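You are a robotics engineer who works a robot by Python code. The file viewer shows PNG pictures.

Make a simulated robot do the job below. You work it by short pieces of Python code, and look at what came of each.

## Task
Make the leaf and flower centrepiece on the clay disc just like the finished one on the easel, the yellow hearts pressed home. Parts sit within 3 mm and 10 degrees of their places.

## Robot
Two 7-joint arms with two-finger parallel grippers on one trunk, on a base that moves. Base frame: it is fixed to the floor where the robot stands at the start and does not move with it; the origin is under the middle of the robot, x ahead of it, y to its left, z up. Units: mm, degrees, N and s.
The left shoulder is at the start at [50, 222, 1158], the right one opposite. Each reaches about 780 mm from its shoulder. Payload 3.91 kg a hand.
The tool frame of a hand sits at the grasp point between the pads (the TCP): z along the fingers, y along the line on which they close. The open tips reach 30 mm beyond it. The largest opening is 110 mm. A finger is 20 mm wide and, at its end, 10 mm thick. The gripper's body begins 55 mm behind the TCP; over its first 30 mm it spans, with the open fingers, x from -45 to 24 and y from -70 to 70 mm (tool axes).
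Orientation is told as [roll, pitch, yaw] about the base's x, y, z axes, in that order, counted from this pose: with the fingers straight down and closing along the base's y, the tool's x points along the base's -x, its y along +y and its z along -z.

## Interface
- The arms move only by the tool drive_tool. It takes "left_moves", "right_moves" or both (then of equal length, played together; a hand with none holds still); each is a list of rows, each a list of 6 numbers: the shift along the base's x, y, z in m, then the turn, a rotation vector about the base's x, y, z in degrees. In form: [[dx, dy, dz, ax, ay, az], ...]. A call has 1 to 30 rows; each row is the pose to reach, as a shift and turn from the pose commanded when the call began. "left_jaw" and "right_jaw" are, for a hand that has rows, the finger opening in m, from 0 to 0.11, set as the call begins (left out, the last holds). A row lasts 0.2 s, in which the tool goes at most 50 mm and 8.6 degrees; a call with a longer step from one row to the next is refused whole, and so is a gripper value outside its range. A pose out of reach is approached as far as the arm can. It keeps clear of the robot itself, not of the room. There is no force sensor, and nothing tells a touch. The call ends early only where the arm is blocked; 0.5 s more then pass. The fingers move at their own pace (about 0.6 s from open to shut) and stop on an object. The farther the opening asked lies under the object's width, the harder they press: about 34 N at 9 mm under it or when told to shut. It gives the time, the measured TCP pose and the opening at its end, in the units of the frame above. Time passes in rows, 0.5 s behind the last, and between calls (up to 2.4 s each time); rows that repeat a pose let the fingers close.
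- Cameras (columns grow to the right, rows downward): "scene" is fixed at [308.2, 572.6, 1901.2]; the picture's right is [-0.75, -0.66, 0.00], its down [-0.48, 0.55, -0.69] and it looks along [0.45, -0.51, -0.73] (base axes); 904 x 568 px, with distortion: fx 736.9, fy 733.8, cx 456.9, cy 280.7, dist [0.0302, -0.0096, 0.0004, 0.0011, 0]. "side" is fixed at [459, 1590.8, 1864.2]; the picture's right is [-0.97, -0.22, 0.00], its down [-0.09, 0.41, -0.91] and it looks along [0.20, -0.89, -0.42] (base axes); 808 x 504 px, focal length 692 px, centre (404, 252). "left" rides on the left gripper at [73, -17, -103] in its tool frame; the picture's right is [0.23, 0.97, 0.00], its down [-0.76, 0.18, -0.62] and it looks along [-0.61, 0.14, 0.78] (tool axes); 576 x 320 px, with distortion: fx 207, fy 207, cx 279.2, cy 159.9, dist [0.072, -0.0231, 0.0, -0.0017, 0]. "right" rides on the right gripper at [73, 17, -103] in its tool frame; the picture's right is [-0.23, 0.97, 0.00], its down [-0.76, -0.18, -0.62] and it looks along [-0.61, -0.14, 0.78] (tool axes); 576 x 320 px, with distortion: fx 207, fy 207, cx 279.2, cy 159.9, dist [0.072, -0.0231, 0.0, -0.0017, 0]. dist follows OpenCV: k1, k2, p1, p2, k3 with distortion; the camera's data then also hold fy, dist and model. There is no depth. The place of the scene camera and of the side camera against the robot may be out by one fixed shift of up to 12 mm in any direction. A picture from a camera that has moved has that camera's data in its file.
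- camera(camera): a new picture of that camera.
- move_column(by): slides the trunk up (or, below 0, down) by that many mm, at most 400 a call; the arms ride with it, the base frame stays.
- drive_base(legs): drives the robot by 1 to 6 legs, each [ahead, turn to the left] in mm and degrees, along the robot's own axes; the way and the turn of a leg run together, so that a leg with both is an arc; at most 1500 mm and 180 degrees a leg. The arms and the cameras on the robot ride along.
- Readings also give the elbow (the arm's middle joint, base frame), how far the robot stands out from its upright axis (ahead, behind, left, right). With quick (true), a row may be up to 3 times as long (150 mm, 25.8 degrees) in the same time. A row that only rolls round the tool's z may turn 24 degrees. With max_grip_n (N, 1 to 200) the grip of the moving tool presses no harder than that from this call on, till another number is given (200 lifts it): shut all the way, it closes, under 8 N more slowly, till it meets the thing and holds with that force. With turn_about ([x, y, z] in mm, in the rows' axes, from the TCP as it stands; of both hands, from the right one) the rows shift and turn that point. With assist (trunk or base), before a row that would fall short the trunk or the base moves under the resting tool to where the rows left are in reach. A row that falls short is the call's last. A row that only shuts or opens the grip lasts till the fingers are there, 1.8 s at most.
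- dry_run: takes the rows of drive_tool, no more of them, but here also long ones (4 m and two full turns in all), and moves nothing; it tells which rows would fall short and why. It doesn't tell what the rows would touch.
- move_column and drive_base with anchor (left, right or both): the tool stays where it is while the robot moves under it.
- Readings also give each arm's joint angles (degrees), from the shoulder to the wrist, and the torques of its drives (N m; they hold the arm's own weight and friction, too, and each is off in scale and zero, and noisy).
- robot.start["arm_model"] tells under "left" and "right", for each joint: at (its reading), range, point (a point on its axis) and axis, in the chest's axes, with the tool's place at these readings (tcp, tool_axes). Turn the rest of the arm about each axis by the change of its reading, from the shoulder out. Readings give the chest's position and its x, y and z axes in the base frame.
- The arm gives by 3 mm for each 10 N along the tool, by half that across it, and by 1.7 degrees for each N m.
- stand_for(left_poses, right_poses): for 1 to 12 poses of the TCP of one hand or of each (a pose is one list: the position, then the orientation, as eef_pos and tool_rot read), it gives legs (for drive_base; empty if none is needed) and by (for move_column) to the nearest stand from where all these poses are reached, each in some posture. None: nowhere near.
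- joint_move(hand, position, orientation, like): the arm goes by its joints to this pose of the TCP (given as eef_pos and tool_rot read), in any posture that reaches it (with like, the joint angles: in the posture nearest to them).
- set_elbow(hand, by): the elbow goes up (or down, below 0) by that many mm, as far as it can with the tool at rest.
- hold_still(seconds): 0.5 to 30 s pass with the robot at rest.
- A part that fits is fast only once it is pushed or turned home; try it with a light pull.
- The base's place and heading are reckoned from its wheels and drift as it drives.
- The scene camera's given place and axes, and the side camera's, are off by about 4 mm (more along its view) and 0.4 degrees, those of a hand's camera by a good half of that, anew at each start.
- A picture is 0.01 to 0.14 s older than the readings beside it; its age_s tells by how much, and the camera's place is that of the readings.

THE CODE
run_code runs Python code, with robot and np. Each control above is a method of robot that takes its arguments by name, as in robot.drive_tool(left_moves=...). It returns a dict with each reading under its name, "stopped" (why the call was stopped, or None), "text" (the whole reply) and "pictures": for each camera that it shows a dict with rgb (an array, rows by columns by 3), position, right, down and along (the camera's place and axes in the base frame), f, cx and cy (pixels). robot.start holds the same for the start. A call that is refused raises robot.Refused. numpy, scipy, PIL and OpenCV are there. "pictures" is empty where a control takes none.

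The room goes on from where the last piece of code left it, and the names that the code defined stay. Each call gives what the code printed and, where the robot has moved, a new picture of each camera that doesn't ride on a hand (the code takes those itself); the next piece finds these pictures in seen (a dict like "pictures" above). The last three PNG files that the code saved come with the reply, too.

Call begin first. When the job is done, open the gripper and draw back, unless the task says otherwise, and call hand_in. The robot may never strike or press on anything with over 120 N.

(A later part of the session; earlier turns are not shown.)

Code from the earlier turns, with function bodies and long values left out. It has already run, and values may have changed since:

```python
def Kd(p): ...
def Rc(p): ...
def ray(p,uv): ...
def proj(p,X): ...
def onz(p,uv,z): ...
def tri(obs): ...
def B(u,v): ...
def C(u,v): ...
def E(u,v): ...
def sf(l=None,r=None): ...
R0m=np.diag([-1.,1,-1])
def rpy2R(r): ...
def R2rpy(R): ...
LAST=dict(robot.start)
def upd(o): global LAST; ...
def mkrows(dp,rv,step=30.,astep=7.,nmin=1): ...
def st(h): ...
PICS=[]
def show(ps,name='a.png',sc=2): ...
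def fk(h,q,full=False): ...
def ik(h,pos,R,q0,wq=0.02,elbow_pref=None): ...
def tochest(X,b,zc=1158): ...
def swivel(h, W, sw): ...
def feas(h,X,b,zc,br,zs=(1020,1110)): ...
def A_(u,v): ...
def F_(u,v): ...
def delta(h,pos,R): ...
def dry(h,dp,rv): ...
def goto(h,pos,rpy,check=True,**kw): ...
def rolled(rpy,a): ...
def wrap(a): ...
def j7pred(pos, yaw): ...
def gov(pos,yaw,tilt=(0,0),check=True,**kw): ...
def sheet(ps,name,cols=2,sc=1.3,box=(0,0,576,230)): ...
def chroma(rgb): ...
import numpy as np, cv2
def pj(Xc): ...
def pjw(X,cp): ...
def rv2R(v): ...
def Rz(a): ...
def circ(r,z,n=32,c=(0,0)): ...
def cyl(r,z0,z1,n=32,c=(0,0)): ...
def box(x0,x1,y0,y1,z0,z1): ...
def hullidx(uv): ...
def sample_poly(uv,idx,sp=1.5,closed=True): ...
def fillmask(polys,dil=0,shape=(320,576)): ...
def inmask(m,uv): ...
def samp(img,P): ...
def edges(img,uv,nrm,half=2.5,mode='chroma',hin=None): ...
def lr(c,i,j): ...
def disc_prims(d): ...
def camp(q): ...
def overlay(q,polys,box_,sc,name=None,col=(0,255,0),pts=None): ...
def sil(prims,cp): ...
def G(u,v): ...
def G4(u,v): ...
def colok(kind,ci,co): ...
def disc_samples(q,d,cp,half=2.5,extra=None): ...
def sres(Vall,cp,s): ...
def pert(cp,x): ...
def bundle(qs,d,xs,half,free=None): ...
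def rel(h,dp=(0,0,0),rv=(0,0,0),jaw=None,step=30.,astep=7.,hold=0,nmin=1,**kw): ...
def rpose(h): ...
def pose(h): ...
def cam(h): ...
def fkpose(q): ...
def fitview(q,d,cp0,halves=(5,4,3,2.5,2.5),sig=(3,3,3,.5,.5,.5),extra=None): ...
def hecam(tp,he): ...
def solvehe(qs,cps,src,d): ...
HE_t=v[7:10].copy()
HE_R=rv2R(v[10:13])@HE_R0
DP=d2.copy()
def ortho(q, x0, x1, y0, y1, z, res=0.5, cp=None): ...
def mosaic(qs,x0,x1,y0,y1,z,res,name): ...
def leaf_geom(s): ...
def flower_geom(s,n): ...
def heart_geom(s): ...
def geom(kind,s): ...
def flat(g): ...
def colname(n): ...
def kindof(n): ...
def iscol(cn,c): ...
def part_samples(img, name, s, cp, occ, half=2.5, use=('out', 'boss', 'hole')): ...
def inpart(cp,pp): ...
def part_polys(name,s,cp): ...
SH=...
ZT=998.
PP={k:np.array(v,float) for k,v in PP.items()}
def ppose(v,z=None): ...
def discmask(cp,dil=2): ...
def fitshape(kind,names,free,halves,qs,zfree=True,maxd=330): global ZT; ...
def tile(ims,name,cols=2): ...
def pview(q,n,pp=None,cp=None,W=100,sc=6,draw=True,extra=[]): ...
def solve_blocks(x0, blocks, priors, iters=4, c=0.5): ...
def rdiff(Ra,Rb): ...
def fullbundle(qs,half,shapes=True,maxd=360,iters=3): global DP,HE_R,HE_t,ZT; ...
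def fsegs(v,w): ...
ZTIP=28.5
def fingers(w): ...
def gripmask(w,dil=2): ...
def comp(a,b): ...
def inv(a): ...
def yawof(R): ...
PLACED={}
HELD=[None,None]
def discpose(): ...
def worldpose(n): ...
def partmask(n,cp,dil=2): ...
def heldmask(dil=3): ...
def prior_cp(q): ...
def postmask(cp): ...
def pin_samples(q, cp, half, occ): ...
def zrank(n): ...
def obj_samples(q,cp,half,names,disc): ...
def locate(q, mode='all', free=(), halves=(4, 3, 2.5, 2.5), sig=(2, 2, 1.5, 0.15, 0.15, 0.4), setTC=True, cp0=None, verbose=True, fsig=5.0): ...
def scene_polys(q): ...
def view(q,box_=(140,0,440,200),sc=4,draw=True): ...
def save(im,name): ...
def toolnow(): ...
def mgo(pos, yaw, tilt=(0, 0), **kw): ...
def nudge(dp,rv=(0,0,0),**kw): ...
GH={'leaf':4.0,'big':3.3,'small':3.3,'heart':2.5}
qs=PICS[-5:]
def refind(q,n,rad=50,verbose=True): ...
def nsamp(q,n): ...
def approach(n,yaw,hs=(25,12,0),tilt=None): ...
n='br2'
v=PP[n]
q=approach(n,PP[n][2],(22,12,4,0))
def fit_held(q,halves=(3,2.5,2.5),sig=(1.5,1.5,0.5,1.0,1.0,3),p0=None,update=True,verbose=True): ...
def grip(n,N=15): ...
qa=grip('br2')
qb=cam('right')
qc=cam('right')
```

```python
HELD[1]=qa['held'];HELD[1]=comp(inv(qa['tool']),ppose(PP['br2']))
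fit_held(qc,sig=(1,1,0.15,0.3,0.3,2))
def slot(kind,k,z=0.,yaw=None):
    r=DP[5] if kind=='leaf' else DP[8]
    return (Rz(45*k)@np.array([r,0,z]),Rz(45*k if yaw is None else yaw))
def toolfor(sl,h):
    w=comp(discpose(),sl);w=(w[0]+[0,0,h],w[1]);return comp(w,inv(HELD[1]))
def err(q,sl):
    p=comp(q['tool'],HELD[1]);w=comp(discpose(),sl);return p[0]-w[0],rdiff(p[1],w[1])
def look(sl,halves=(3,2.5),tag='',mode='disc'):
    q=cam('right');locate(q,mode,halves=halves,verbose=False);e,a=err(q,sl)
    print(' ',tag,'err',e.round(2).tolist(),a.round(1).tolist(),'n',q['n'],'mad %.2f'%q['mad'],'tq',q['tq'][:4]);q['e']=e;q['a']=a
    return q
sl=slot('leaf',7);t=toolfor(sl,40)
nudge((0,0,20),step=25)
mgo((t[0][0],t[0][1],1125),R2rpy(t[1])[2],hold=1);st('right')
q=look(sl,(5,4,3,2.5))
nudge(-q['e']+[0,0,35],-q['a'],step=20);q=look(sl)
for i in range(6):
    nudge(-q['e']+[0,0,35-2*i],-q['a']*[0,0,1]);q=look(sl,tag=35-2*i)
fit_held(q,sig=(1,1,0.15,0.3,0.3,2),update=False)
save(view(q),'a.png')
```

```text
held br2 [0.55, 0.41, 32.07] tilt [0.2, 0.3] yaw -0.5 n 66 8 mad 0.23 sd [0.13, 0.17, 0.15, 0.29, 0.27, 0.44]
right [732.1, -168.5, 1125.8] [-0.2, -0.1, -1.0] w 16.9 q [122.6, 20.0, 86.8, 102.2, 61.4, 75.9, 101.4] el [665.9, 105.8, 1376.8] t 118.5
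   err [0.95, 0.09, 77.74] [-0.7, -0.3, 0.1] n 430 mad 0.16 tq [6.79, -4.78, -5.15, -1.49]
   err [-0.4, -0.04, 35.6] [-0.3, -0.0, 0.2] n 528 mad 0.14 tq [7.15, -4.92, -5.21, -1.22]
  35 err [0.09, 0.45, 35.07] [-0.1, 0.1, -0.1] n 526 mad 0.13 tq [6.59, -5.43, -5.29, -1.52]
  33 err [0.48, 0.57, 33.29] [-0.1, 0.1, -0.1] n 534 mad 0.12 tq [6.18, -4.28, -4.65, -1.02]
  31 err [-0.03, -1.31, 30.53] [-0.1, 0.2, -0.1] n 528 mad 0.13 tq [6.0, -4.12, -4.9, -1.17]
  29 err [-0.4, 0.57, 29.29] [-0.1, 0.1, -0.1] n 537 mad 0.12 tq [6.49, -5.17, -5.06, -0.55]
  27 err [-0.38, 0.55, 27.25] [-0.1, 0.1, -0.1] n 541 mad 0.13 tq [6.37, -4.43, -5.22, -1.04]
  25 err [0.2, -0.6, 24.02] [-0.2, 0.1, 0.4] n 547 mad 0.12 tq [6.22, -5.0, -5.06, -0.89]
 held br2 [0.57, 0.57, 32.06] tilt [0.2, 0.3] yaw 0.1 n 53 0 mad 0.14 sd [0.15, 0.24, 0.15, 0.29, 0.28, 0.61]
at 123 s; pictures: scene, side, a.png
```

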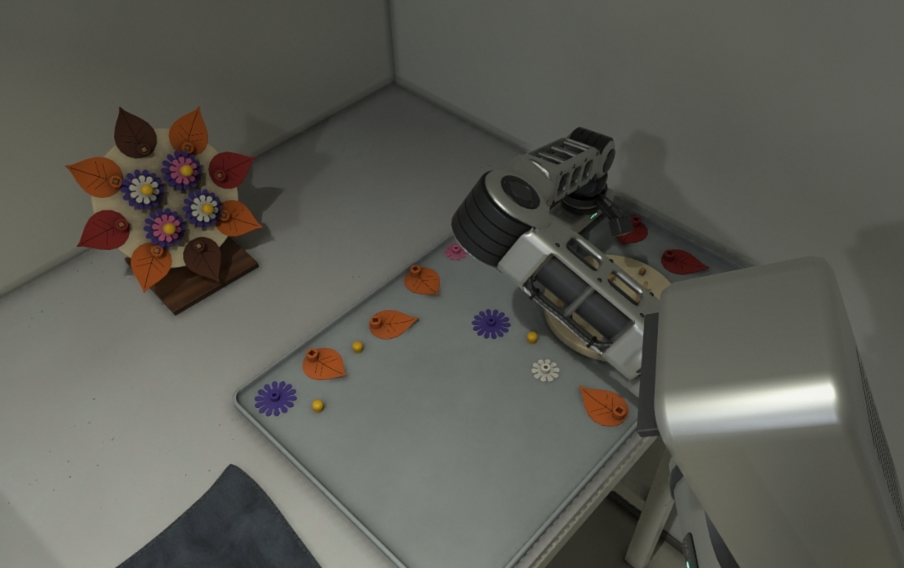

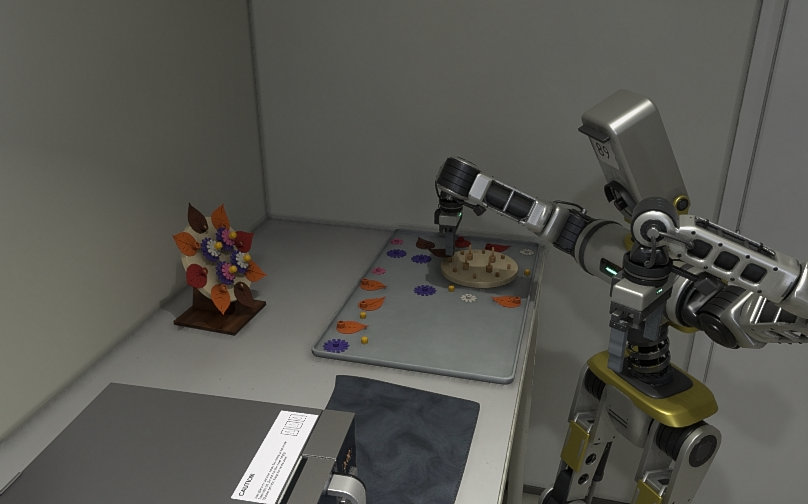

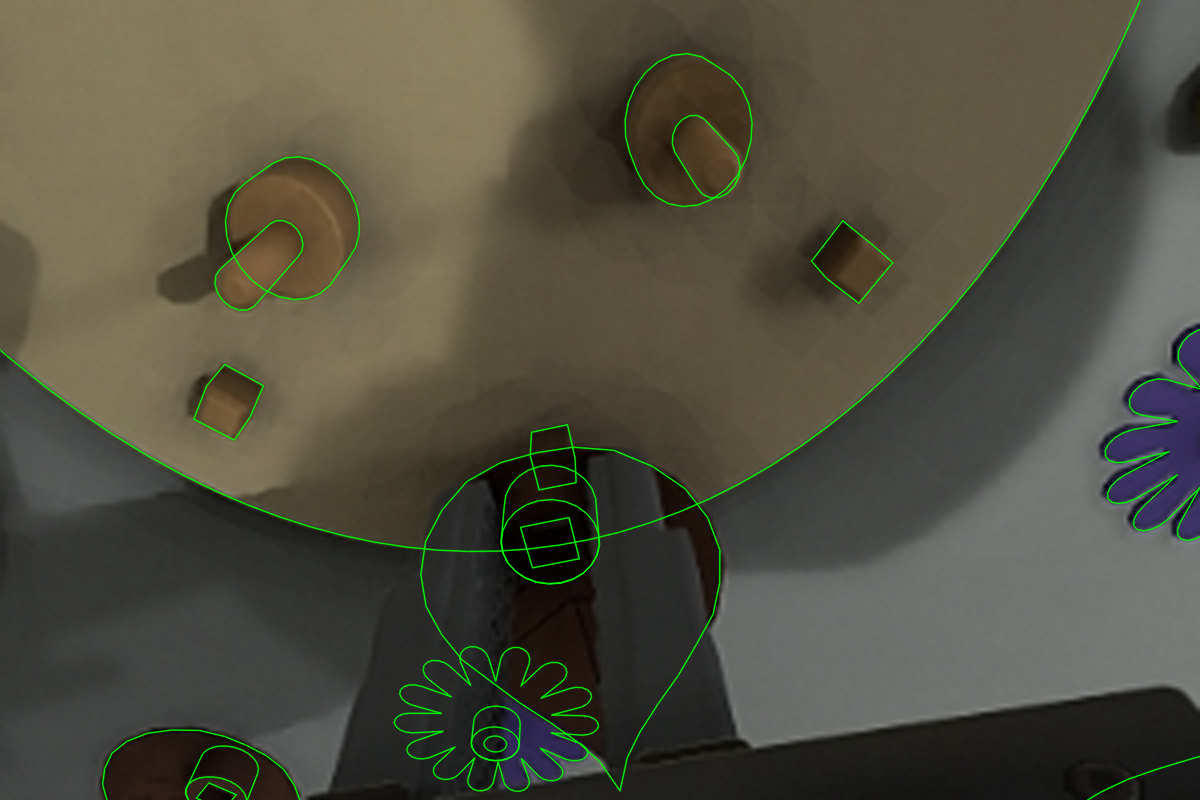

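```python
def jq(): return np.array(LAST['right_joint angles'])
print(jq())
upd(robot.hold_still(seconds=1.5));q=look(sl,tag='wait');print(jq())
nudge((0,0,0),hold=4);q=look(sl,tag='zero');print(jq())
for i in range(4):
    nudge((0,0,-1.5),nmin=2);q=look(sl,tag='down');print(jq())
nudge((0,0,10));q=look(sl,tag='up');print(jq())
for i in range(3):
    nudge((0,0,-3),nmin=6,hold=4);q=look(sl,tag='slow');print(jq())
```

```text
[118.9  23.2  93.9 103.8  66.4  70.   98.8]
  wait err [0.13, -0.23, 24.3] [-0.1, 0.1, 0.4] n 551 mad 0.13 tq [6.23, -4.52, -5.08, -1.09]
[118.9  23.2  93.9 103.9  66.4  70.   98.8]
  zero err [0.11, -0.29, 24.23] [-0.1, 0.1, 0.4] n 552 mad 0.13 tq [6.94, -4.18, -4.74, -1.16]
[118.9  23.2  93.9 103.9  66.4  70.   98.8]
  down err [0.21, -0.3, 23.14] [-0.2, 0.1, 0.4] n 553 mad 0.12 tq [6.32, -3.84, -4.57, -0.74]
[118.8  23.2  94.  103.9  66.5  69.9  98.8]
  down err [0.07, -0.28, 21.11] [-0.2, 0.1, 0.4] n 554 mad 0.14 tq [6.15, -4.12, -4.53, -1.12]
[118.6  23.4  94.3 103.9  66.7  69.7  98.7]
  down err [0.79, -1.12, 19.85] [-0.2, 0.1, 0.4] n 540 mad 0.13 tq [6.36, -4.6, -5.06, -1.26]
[118.6  23.6  94.5 103.7  66.8  69.6  98.7]
  down err [0.8, -0.99, 18.4] [-0.1, 0.1, 0.4] n 546 mad 0.15 tq [5.92, -3.69, -4.78, -1.13]
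[118.4  23.7  94.7 103.7  66.9  69.4  98.6]
  up err [-0.52, -1.2, 28.38] [-0.1, 0.1, 0.4] n 543 mad 0.12 tq [5.91, -4.84, -4.52, -1.89]
[120.1  23.2  93.5 103.7  65.2  69.8  99.2]
  slow err [1.31, -1.48, 25.66] [-0.2, 0.1, 0.4] n 529 mad 0.13 tq [6.27, -5.15, -5.07, -1.1]
[119.8  23.4  93.9 103.4  65.5  69.6  99.4]
  slow err [0.78, -0.98, 22.03] [-0.1, 0.1, 0.4] n 546 mad 0.12 tq [6.01, -5.19, -5.36, -1.35]
[119.5  23.5  94.4 103.7  65.9  69.1  99.1]
  slow err [0.13, -1.47, 19.47] [-0.2, 0.1, 0.4] n 551 mad 0.14 tq [6.46, -4.8, -4.58, -1.36]
[119.4  23.7  94.7 103.8  66.1  68.8  98.9]
at 135 s; pictures: scene, side
```

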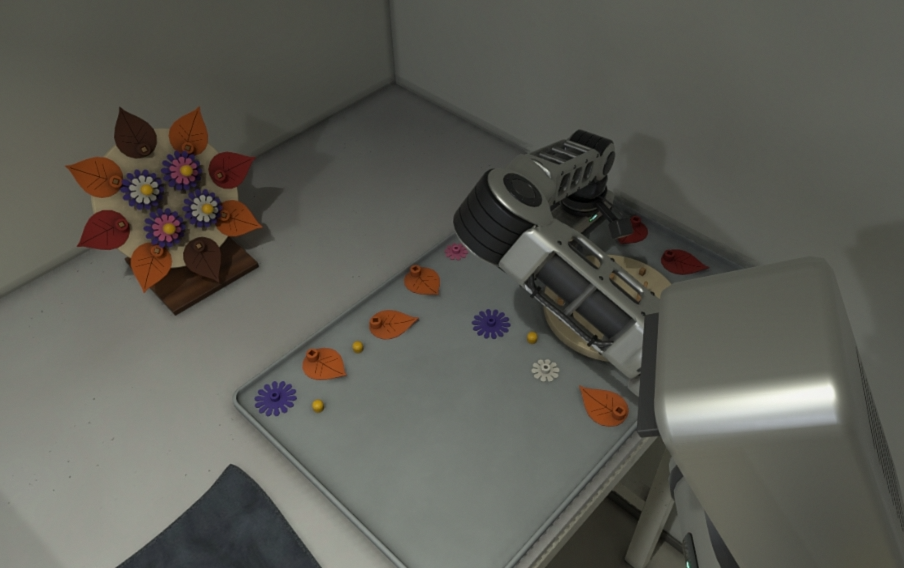

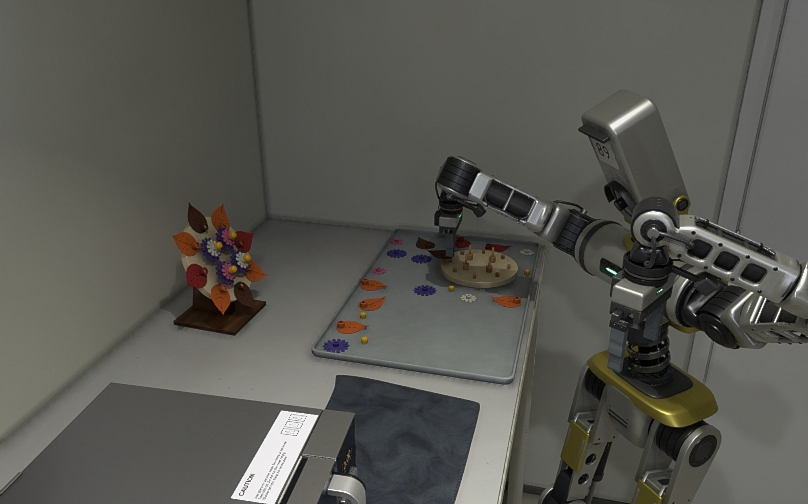

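```python
def align(sl,h,q,tol=0.35,nmax=8,g=0.6):
    for i in range(nmax):
        e=q['e'];a=q['a']
        if np.linalg.norm(e[:2])<tol and abs(e[2]-h)<0.8 and abs(a[2])<0.8: break
        gg=1.0 if np.linalg.norm(e[:2])>1.8 else g
        dz=h-e[2];dz*=1 if abs(dz)>1.5 else 0.6
        nudge([-gg*e[0],-gg*e[1],dz],[-a[0]*(abs(a[0])>0.6),-a[1]*(abs(a[1])>0.6),-a[2]*(abs(a[2])>0.5)],hold=2);q=look(sl,tag='al%.1f'%h)
    return q
def down(sl,q,hs,lag=1.6):
    # lower through heights hs; returns (picture, ok)
    zc=q['e'][2]
    for h in hs:
        nudge((0,0,h-zc),hold=2,nmin=2);zc=h;q=look(sl,tag='dn%.1f'%h);q['zc']=zc
        if q['e'][2]-h>lag: return q,False
    return q,True
q=align(sl,14.5,q,0.6,3);q=align(sl,12.2,q)
q,ok=down(sl,q,(10,8));print(ok)
fit_held(q,sig=(1,1,0.5,1,1,2),update=False)
save(view(q,(190,40,390,190),6),'a.png')
```

```text
al14.5 err [0.12, -1.51, 14.36] [-0.2, 0.1, 0.4] n 566 mad 0.16 tq [6.6, -4.56, -4.73, -0.93]
  al14.5 err [0.16, -0.11, 14.25] [-0.2, 0.1, 0.4] n 573 mad 0.14 tq [6.17, -4.75, -4.74, -1.19]
  al12.2 err [0.15, -0.08, 12.3] [-0.2, 0.1, 0.4] n 569 mad 0.15 tq [6.24, -4.18, -4.93, -0.96]
  dn10.0 err [0.2, 0.4, 9.92] [-0.2, 0.2, 0.4] n 575 mad 0.15 tq [6.84, -4.58, -4.35, -1.43]
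  dn8.0 err [0.04, 0.61, 7.74] [-0.2, 0.2, 0.3] n 586 mad 0.17 tq [6.22, -5.52, -4.45, -1.38]
True
 held br2 [0.55, 0.35, 31.71] tilt [0.4, 0.0] yaw 0.9 n 76 17 mad 0.21 sd [0.26, 0.21, 0.39, 0.65, 0.46, 0.64]
at 139 s; pictures: scene, side, a.png
```

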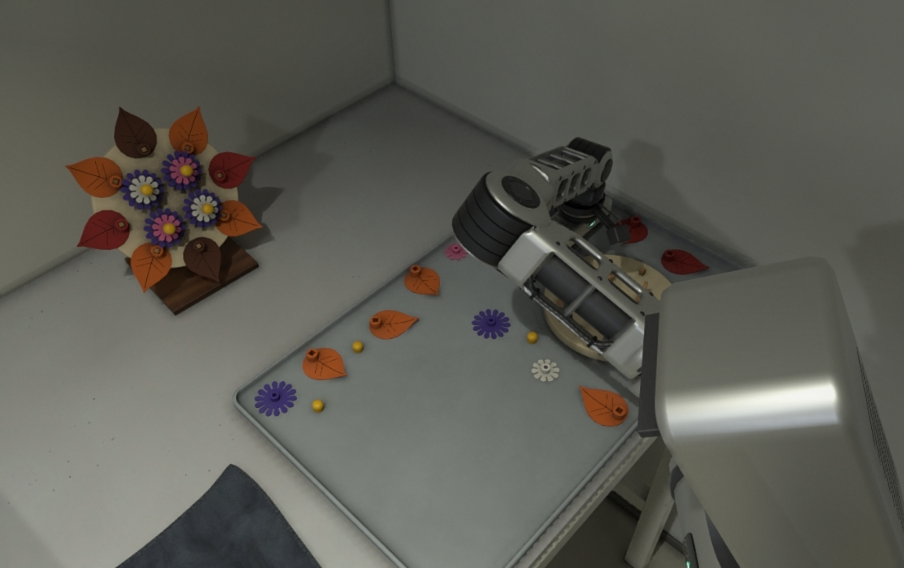

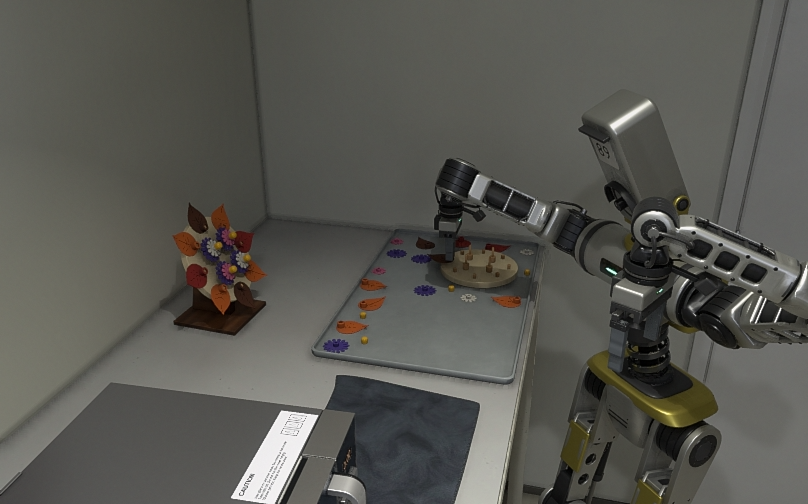

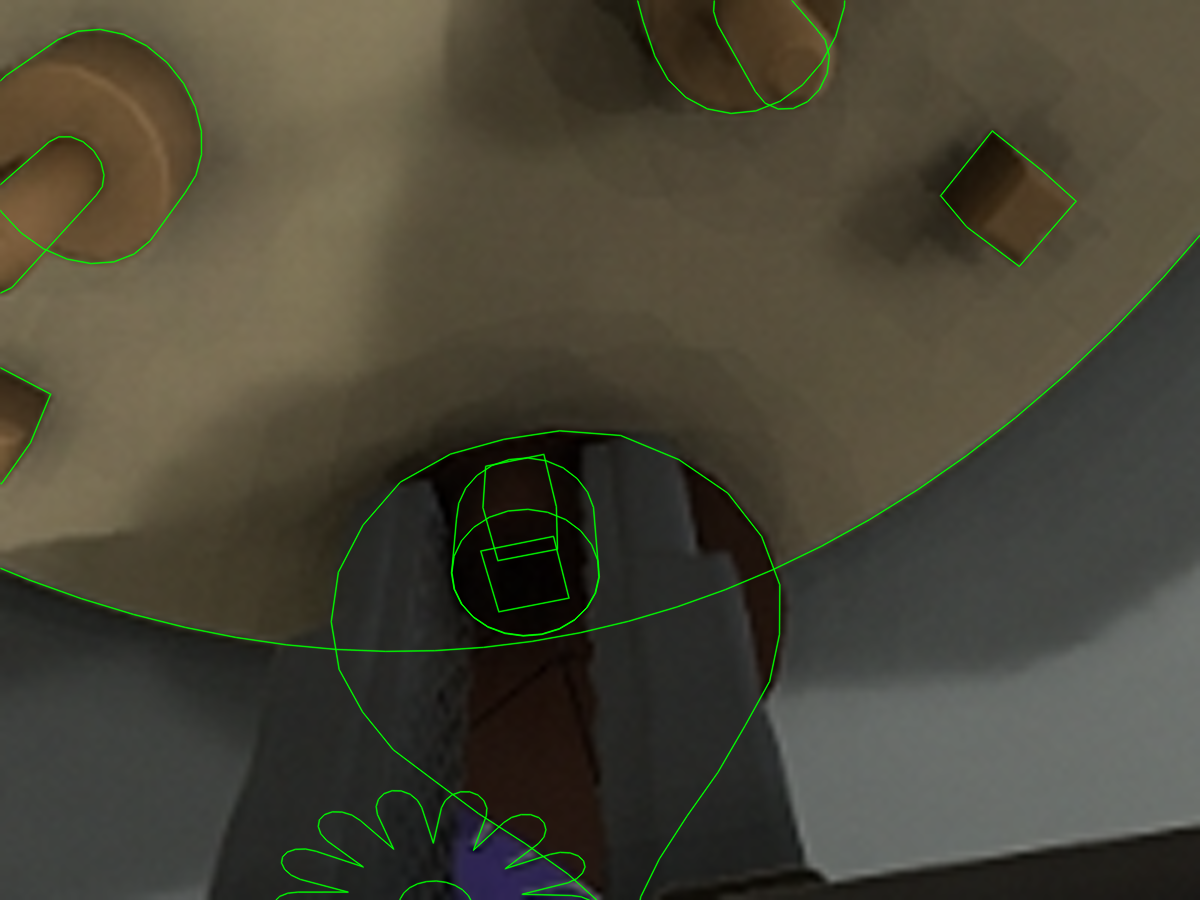

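```python
q,ok=down(sl,q,(5,2.5,0.3));print(ok)
def release(sl,w=27,up=45):
    n=HELD[0]
    rel('right',jaw=w,hold=3)
    PLACED[n]=(sl[0].copy(),sl[1].copy());HELD[0]=None
    nudge((0,0,16),step=8);nudge((0,0,up-16),step=20)
    q=cam('right');locate(q,'disc',[n],halves=(3,2.5,2.5))
    print(' placed',n,'offset',(PLACED[n][0]-sl[0]).round(2).tolist(),'yaw %.1f'%wrap(yawof(PLACED[n][1])-yawof(sl[1])),nsamp(q,n))
    return q
if ok:
    q=release(sl);save(view(q),'a.png');save(view(q,(220,40,360,180),7,False),'b.png')
```

```text
dn5.0 err [-0.05, 0.58, 5.93] [-0.2, 0.3, 0.4] n 580 mad 0.15 tq [6.47, -4.84, -4.29, -1.9]
  dn2.5 err [0.04, 0.22, 3.47] [-0.1, 0.2, 0.4] n 594 mad 0.16 tq [7.14, -4.03, -4.17, -1.75]
  dn0.3 err [-0.04, 0.27, 0.46] [-0.1, 0.1, 0.4] n 610 mad 0.17 tq [6.33, -4.49, -4.92, -1.01]
True
 loc n=556 mad=0.13 dx=[-1.86, 0.37, 0.47, -0.24, 0.04, -0.03, -0.02, 0.33, 1.34] ['disc', 'br2']
 placed br2 offset [0.21, 0.25, 0.0] yaw 1.3 (98, 0)
at 145 s; pictures: scene, side, a.png, b.png
```

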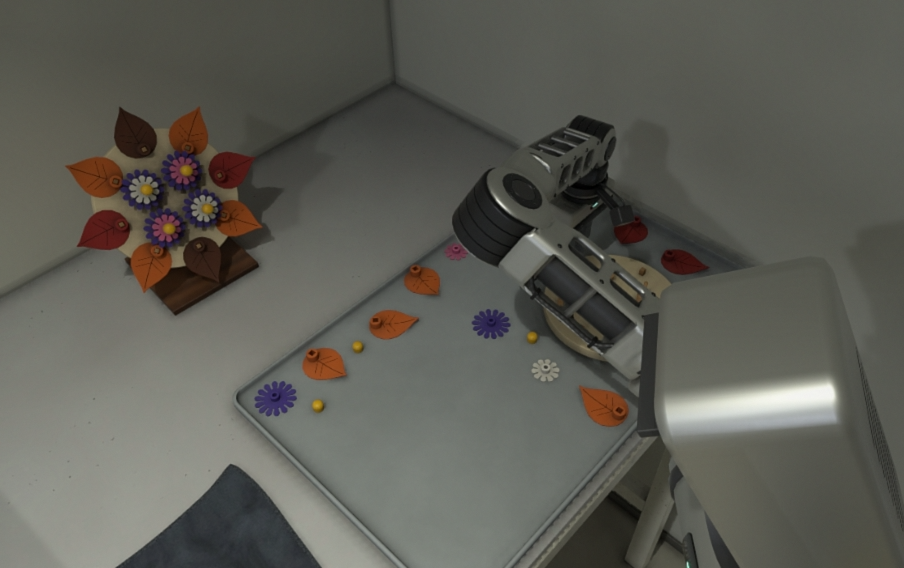

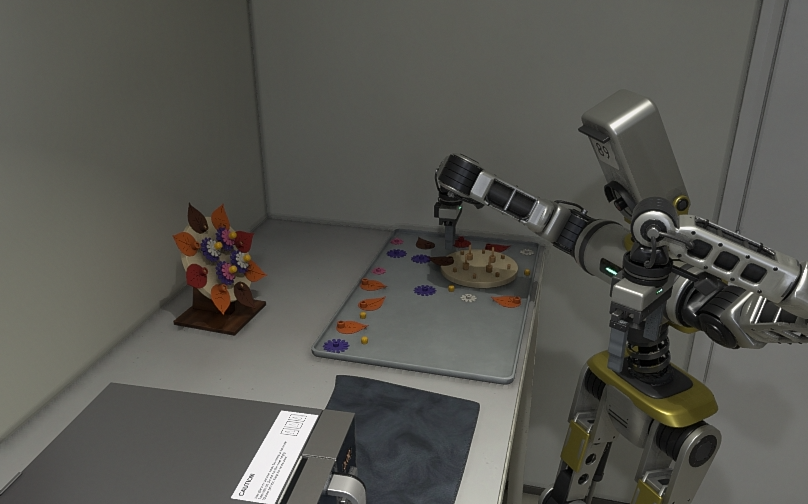

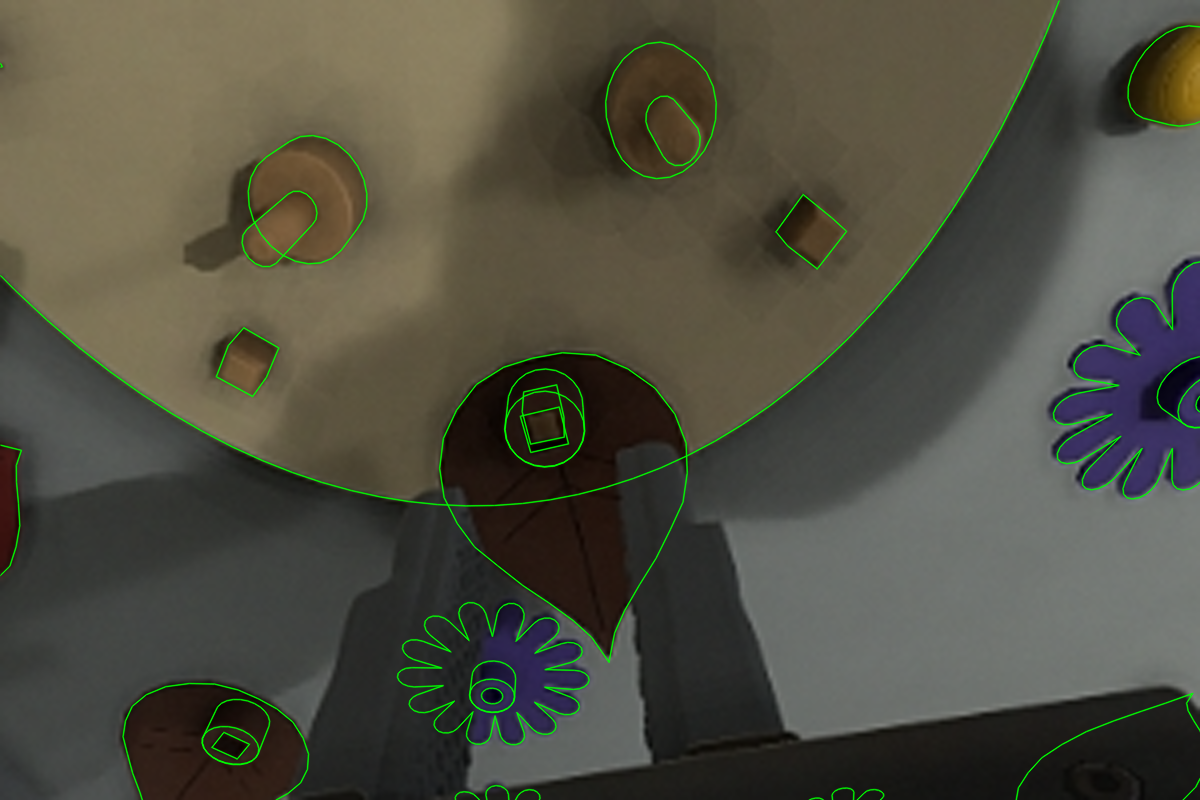

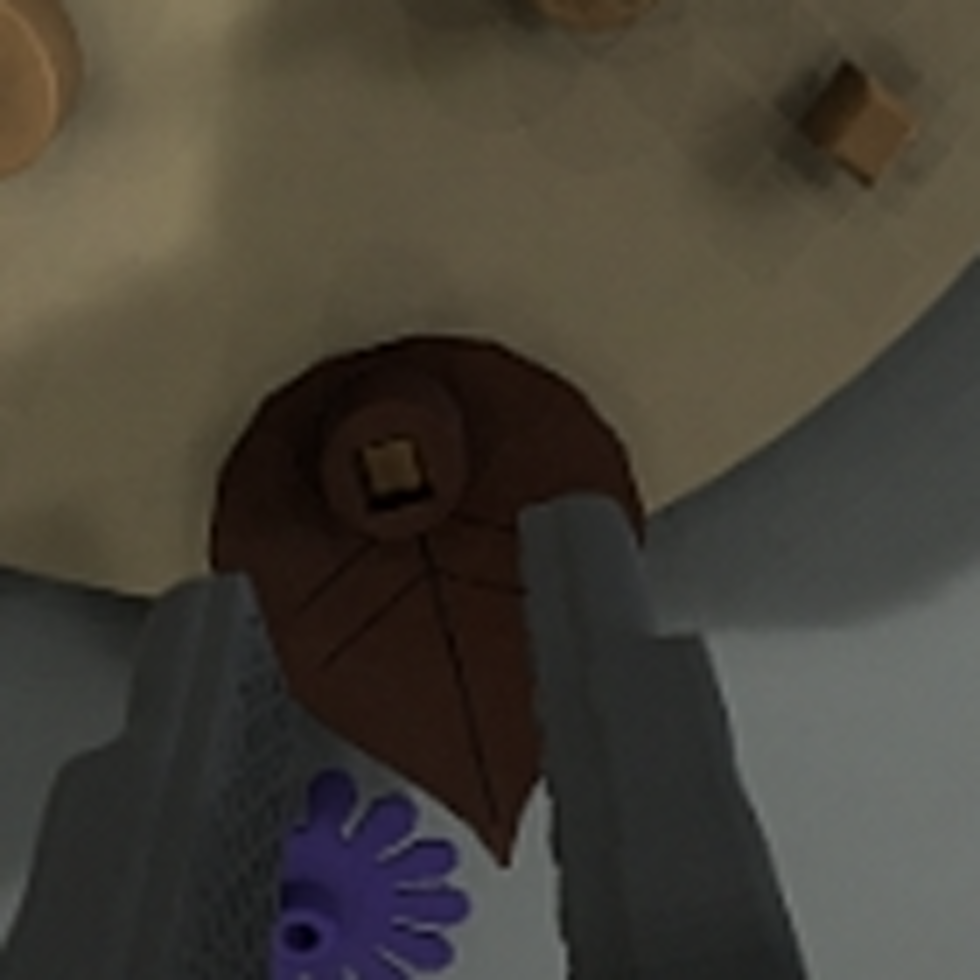

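```python
ZS=1125
def rise(z=ZS):
    t=toolnow()
    if t[0][2]<z-3: nudge((0,0,z-t[0][2]),step=25,hold=0)
def hover(n,yaw,h=45,w=30,tilt=(0,0),z=ZS):
    rise(z);v=PP[n]
    mgo((v[0],v[1],z),yaw,tilt,jaw=w)
    mgo((v[0],v[1],ZT+ZTIP+h),yaw,tilt,hold=2,step=20);st('right')
    q=cam('right');locate(q,'tray',[n],halves=(5,4,3,2.5));print(' ',n,PP[n],nsamp(q,n))
    return q
qa=hover('or2',77,50)
qb=hover('or2',167,50,z=1075)
def oview(q,x0,x1,y0,y1,z,res=0.2,g=1.4):
    im,w=ortho(q,x0,x1,y0,y1,z,res);im=np.clip(im*g,0,255).astype(np.uint8)
    for x in range(int(np.ceil(x0/10)*10),int(x1),10):
        u=int((x-x0)/res);im[:8,u]=255;im[::6,u]=255;cv2.putText(im,str(x),(u-12,22),0,0.4,(255,255,0),1)
    for y in range(int(np.ceil(y0/10)*10),int(y1),10):
        v=min(int((y1-y)/res),im.shape[0]-1);im[v,:8]=255;cv2.putText(im,str(y),(10,v+4),0,0.4,(255,255,0),1)
    return im
tile([oview(qa,880,1000,-90,30,ZT),oview(qb,880,1000,-90,30,ZT),oview(qa,880,1000,-90,30,ZT+12),oview(qb,880,1000,-90,30,ZT+12)],'a.png')
sheet([qa,qb],'b.png',1,2.5)
```

```text
right [940.6, -18.7, 1073.7] [-0.3, -0.3, 76.8] w 29.9 q [110.1, 22.3, 111.5, 56.5, 58.1, 77.5, 71.3] el [690.3, 115.4, 1311.7] t 149.6
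 loc n=1 mad=0.00 dx=[0.0, 0.0, 0.0, 0.0, 0.0, 0.0, 0.0, 0.0, 0.0] []
  or2 [938.9 -18.2 167.1] (0, 0)
right [939.5, -19.2, 1073.8] [-0.1, 0.1, 167.1] w 29.9 q [118.3, 25.5, 123.1, 57.3, 41.3, 71.4, -13.5] el [684.8, 90.9, 1341.1] t 153.2
 loc n=596 mad=0.13 dx=[-1.42, 0.29, -1.16, -0.1, -0.12, 0.13, -0.22, -0.26, 0.14] ['or2', 'or3', 'or4', 'pur1', 'pur2', 'pink2']
  or2 [938.7 -18.5 167.2] (113, 33)
at 153 s; pictures: scene, side, a.png, b.png
```

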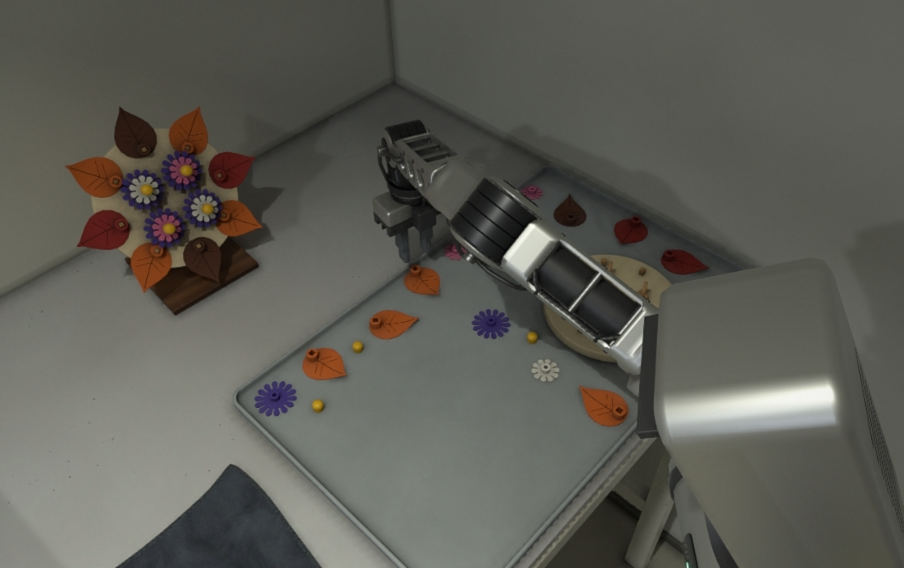

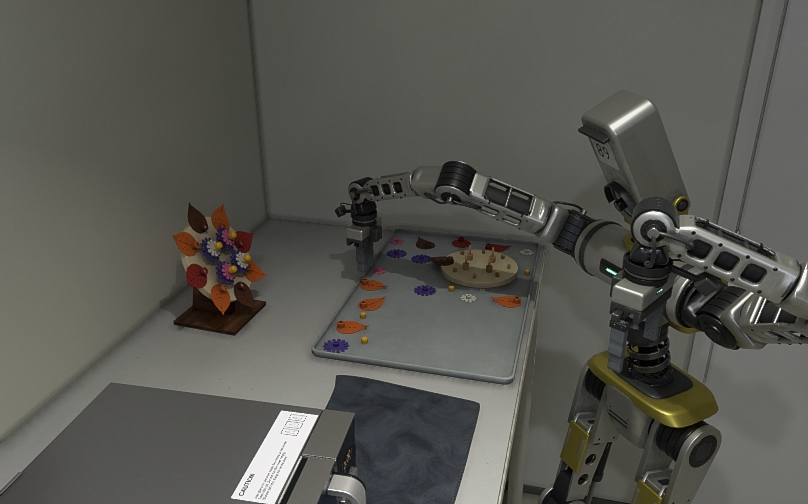

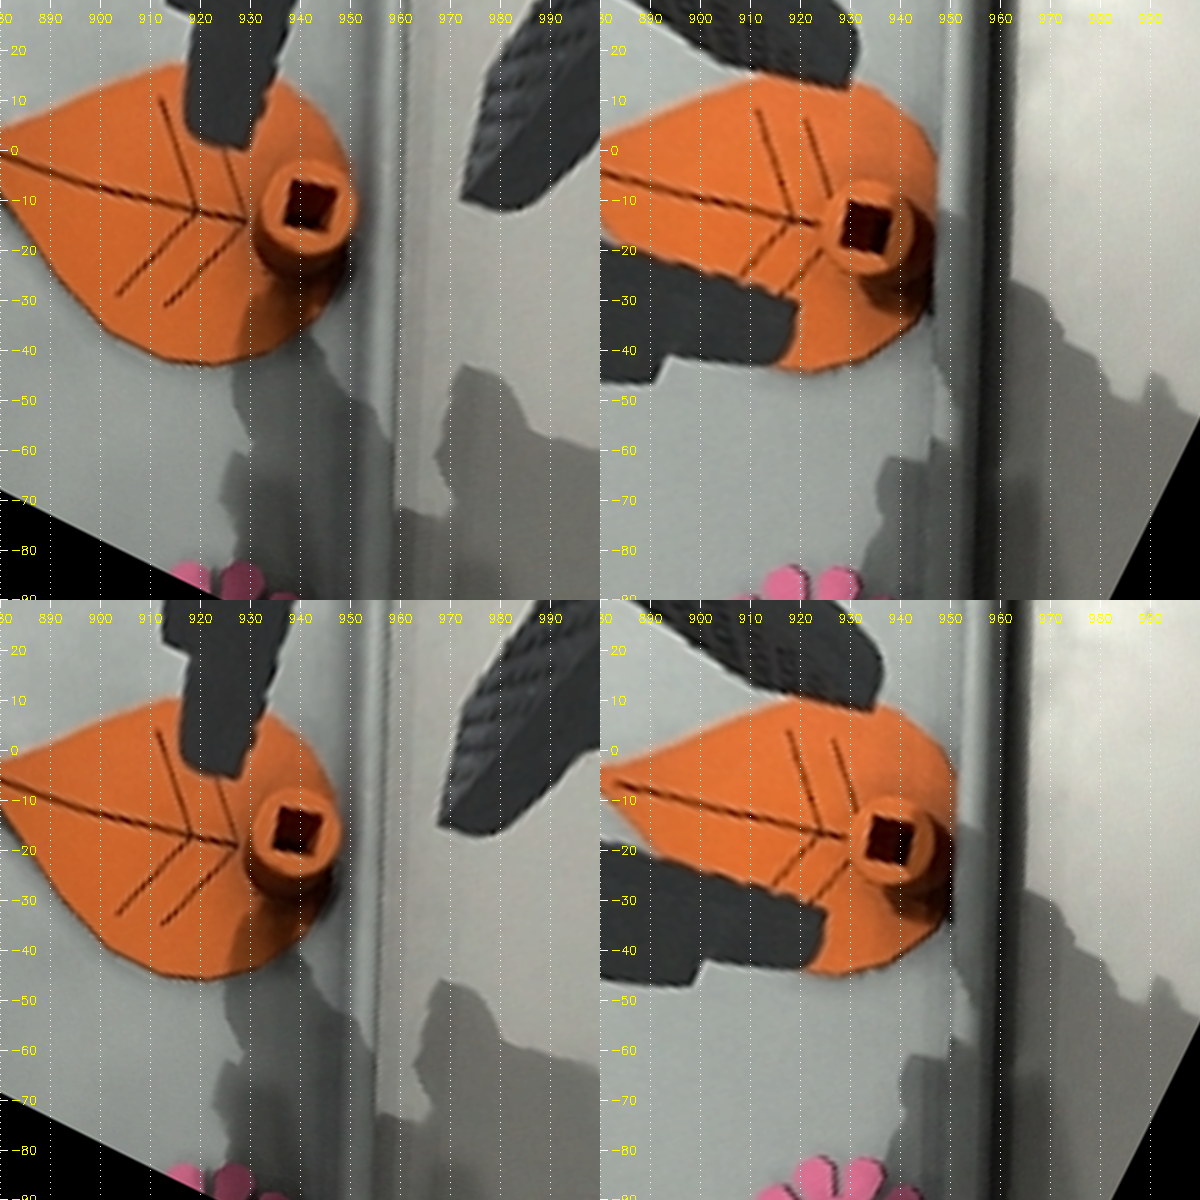

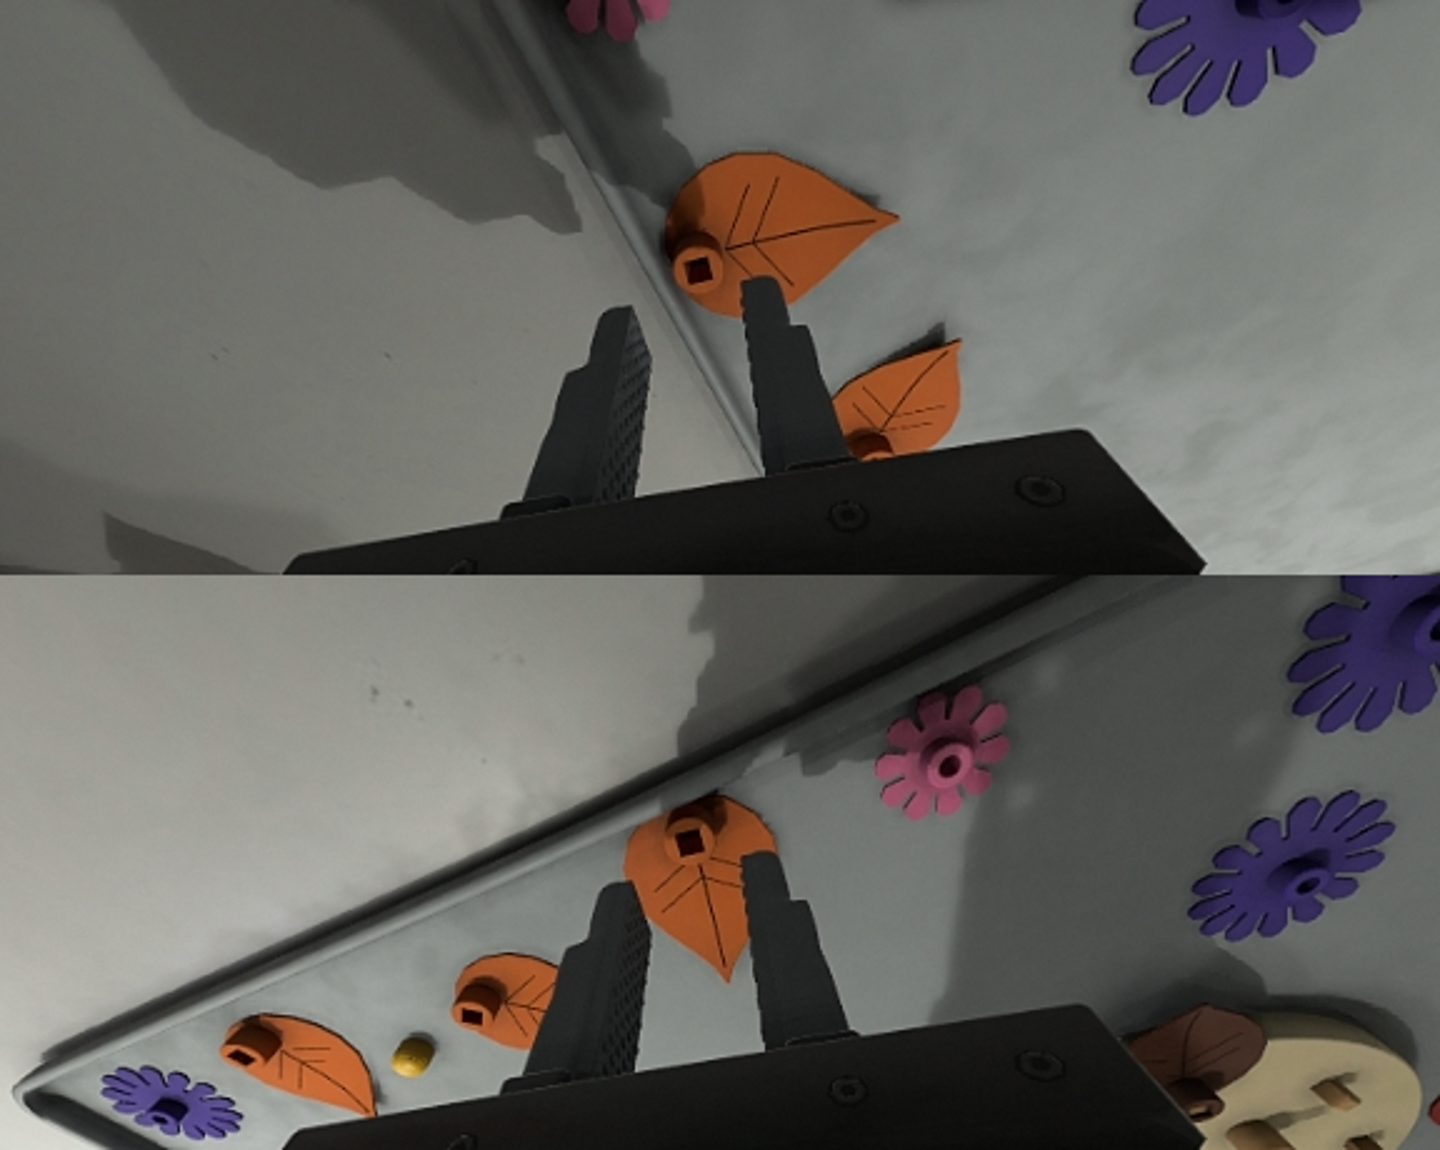

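```python
def sil(prims,cp):
    o=[]
    for k,V in prims:
        Xc=(V-cp[0])@cp[1];Xc=Xc[(Xc[:,2]>15)&(Xc[:,0]**2+Xc[:,1]**2<9*Xc[:,2]**2)]
        if len(Xc)<3: continue
        uv=pj(Xc);o.append(uv[hullidx(uv)])
    return o
def approach(n,yaw,hs=(22,11,3,0),tilt=None,xo=0.,gh=None):
    k=kindof(n);q=PICS[-1];gh=GH[k] if gh is None else gh
    Rt=rpy2R((0,0,yaw)) if tilt is None else rv2R(tilt)@rpy2R((0,0,yaw))
    for h in hs:
        a,b=nsamp(q,n)
        if a<(40 if k!='heart' else 20): raise RuntimeError('part not seen where expected %s %s'%(n,(a,b)))
        tip=np.array([PP[n][0],PP[n][1],ZT+gh+h]);tgt=tip-Rt@np.array([0.3+xo,0.3,ZTIP]);v0=PP[n].copy()
        dp=tgt-q['tool'][0]
        if np.linalg.norm(dp[:2])<1.5: dp[:2]*=0.6
        nudge(dp,rdiff(Rt,q['tool'][1]),hold=2)
        q=cam('right');locate(q,'tray',[n],halves=(3,2.5,2.5),verbose=False)
        rp=comp(inv(q['tool']),ppose(PP[n]))
        print(' h',h,'part in tool',rp[0].round(2).tolist(),'tips over tray %.1f'%((q['tool'][0]+q['tool'][1]@[0.3+xo,0,ZTIP])[2]-ZT),'n',q['n'],nsamp(q,n),'mad %.2f'%q['mad'],'dx',q['dx'].round(1).tolist())
        if q['tool'][0][2]-tgt[2]>2.5: nudge((0,0,15));raise RuntimeError('descent blocked')
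        if np.linalg.norm(PP[n][:2]-v0[:2])>2.5: raise RuntimeError('part moved')
    a,b=nsamp(q,n)
    if a<15: raise RuntimeError('part not seen at the end')
    return q
def grip(n,N=15,wexp=None):
    rel('right',jaw=0,hold=7,max_grip_n=N);w=LAST['right_grip_width'];print(' width',w)
    q=cam('right');locate(q,'tray',[n],halves=(3,2.5,2.5),verbose=False)
    HELD[0]=n;HELD[1]=comp(inv(q['tool']),ppose(PP[n]));print(' in tool',HELD[1][0].round(2).tolist(),'yaw %.1f'%yawof(R0m@HELD[1][1]),nsamp(q,n),q['dx'].round(1).tolist())
    wexp=wexp or {'leaf':17,'big':14,'small':14,'heart':15}[kindof(n)]
    if abs(w-wexp)>2.2: raise RuntimeError('odd width')
    return q
TIGHT=(0.6,0.4,0.15,0.3,0.3,1.0)
def lift(h=45):
    nudge((0,0,14),step=7,hold=0);nudge((0,0,h-14),step=20);q=cam('right');fit_held(q,sig=(1.5,1.5,.7,1.5,1.5,3),update=False);fit_held(q,sig=TIGHT);return q
def heldview(q,sc=6): return overlay(q,part_polys(HELD[0],SH[kindof(HELD[0])],inpart((HE_t,HE_R),q['held'])),(220,70,350,200),sc,pts=q['hs'][:,5:7])
q=approach('or2',178.9,(30,17,10,4,0),xo=3)
qa=grip('or2');qb=lift()
tile([view(qa,(220,70,350,200),6),heldview(qb)],'a.png')
```

```text
h 30 part in tool [2.93, 1.21, 63.48] tips over tray 35.0 n 695 (109, 34) mad 0.13 dx [-0.1, 0.1, 0.4, 0.0, -0.1, -0.1, 0.2, 0.1, -0.1]
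 h 17 part in tool [3.24, 0.4, 49.13] tips over tray 20.6 n 638 (102, 37) mad 0.16 dx [-0.3, -0.1, 0.7, -0.1, -0.2, 0.0, 0.0, 0.2, 0.1]
 h 10 part in tool [3.47, 0.31, 42.99] tips over tray 14.5 n 655 (98, 38) mad 0.16 dx [-0.1, 0.9, 0.4, -0.1, -0.3, 0.1, 0.1, -0.0, -0.0]
 h 4 part in tool [3.43, 0.52, 36.61] tips over tray 8.1 n 606 (84, 39) mad 0.17 dx [-0.7, -0.5, 0.0, -0.2, -0.2, -0.1, 0.0, 0.0, -0.0]
 h 0 part in tool [3.2, 0.31, 32.13] tips over tray 3.6 n 600 (72, 39) mad 0.16 dx [-0.4, 0.3, 0.3, -0.1, -0.3, 0.0, -0.0, -0.0, -0.0]
 width 16.4
 in tool [3.32, 0.21, 32.25] yaw -11.4 (51, 25) [-0.5, 0.5, 0.7, -0.1, -0.2, 0.0, -0.1, 0.2, 0.3]
 held or2 [3.93, 0.29, 31.63] tilt [-0.8, -0.1] yaw -11.3 n 93 19 mad 0.20 sd [0.23, 0.21, 0.46, 0.79, 0.39, 0.27]
 held or2 [3.67, 0.18, 32.23] tilt [-0.4, 0.1] yaw -11.3 n 92 18 mad 0.16 sd [0.1, 0.12, 0.14, 0.28, 0.23, 0.25]
at 162 s; pictures: scene, side, a.png
```

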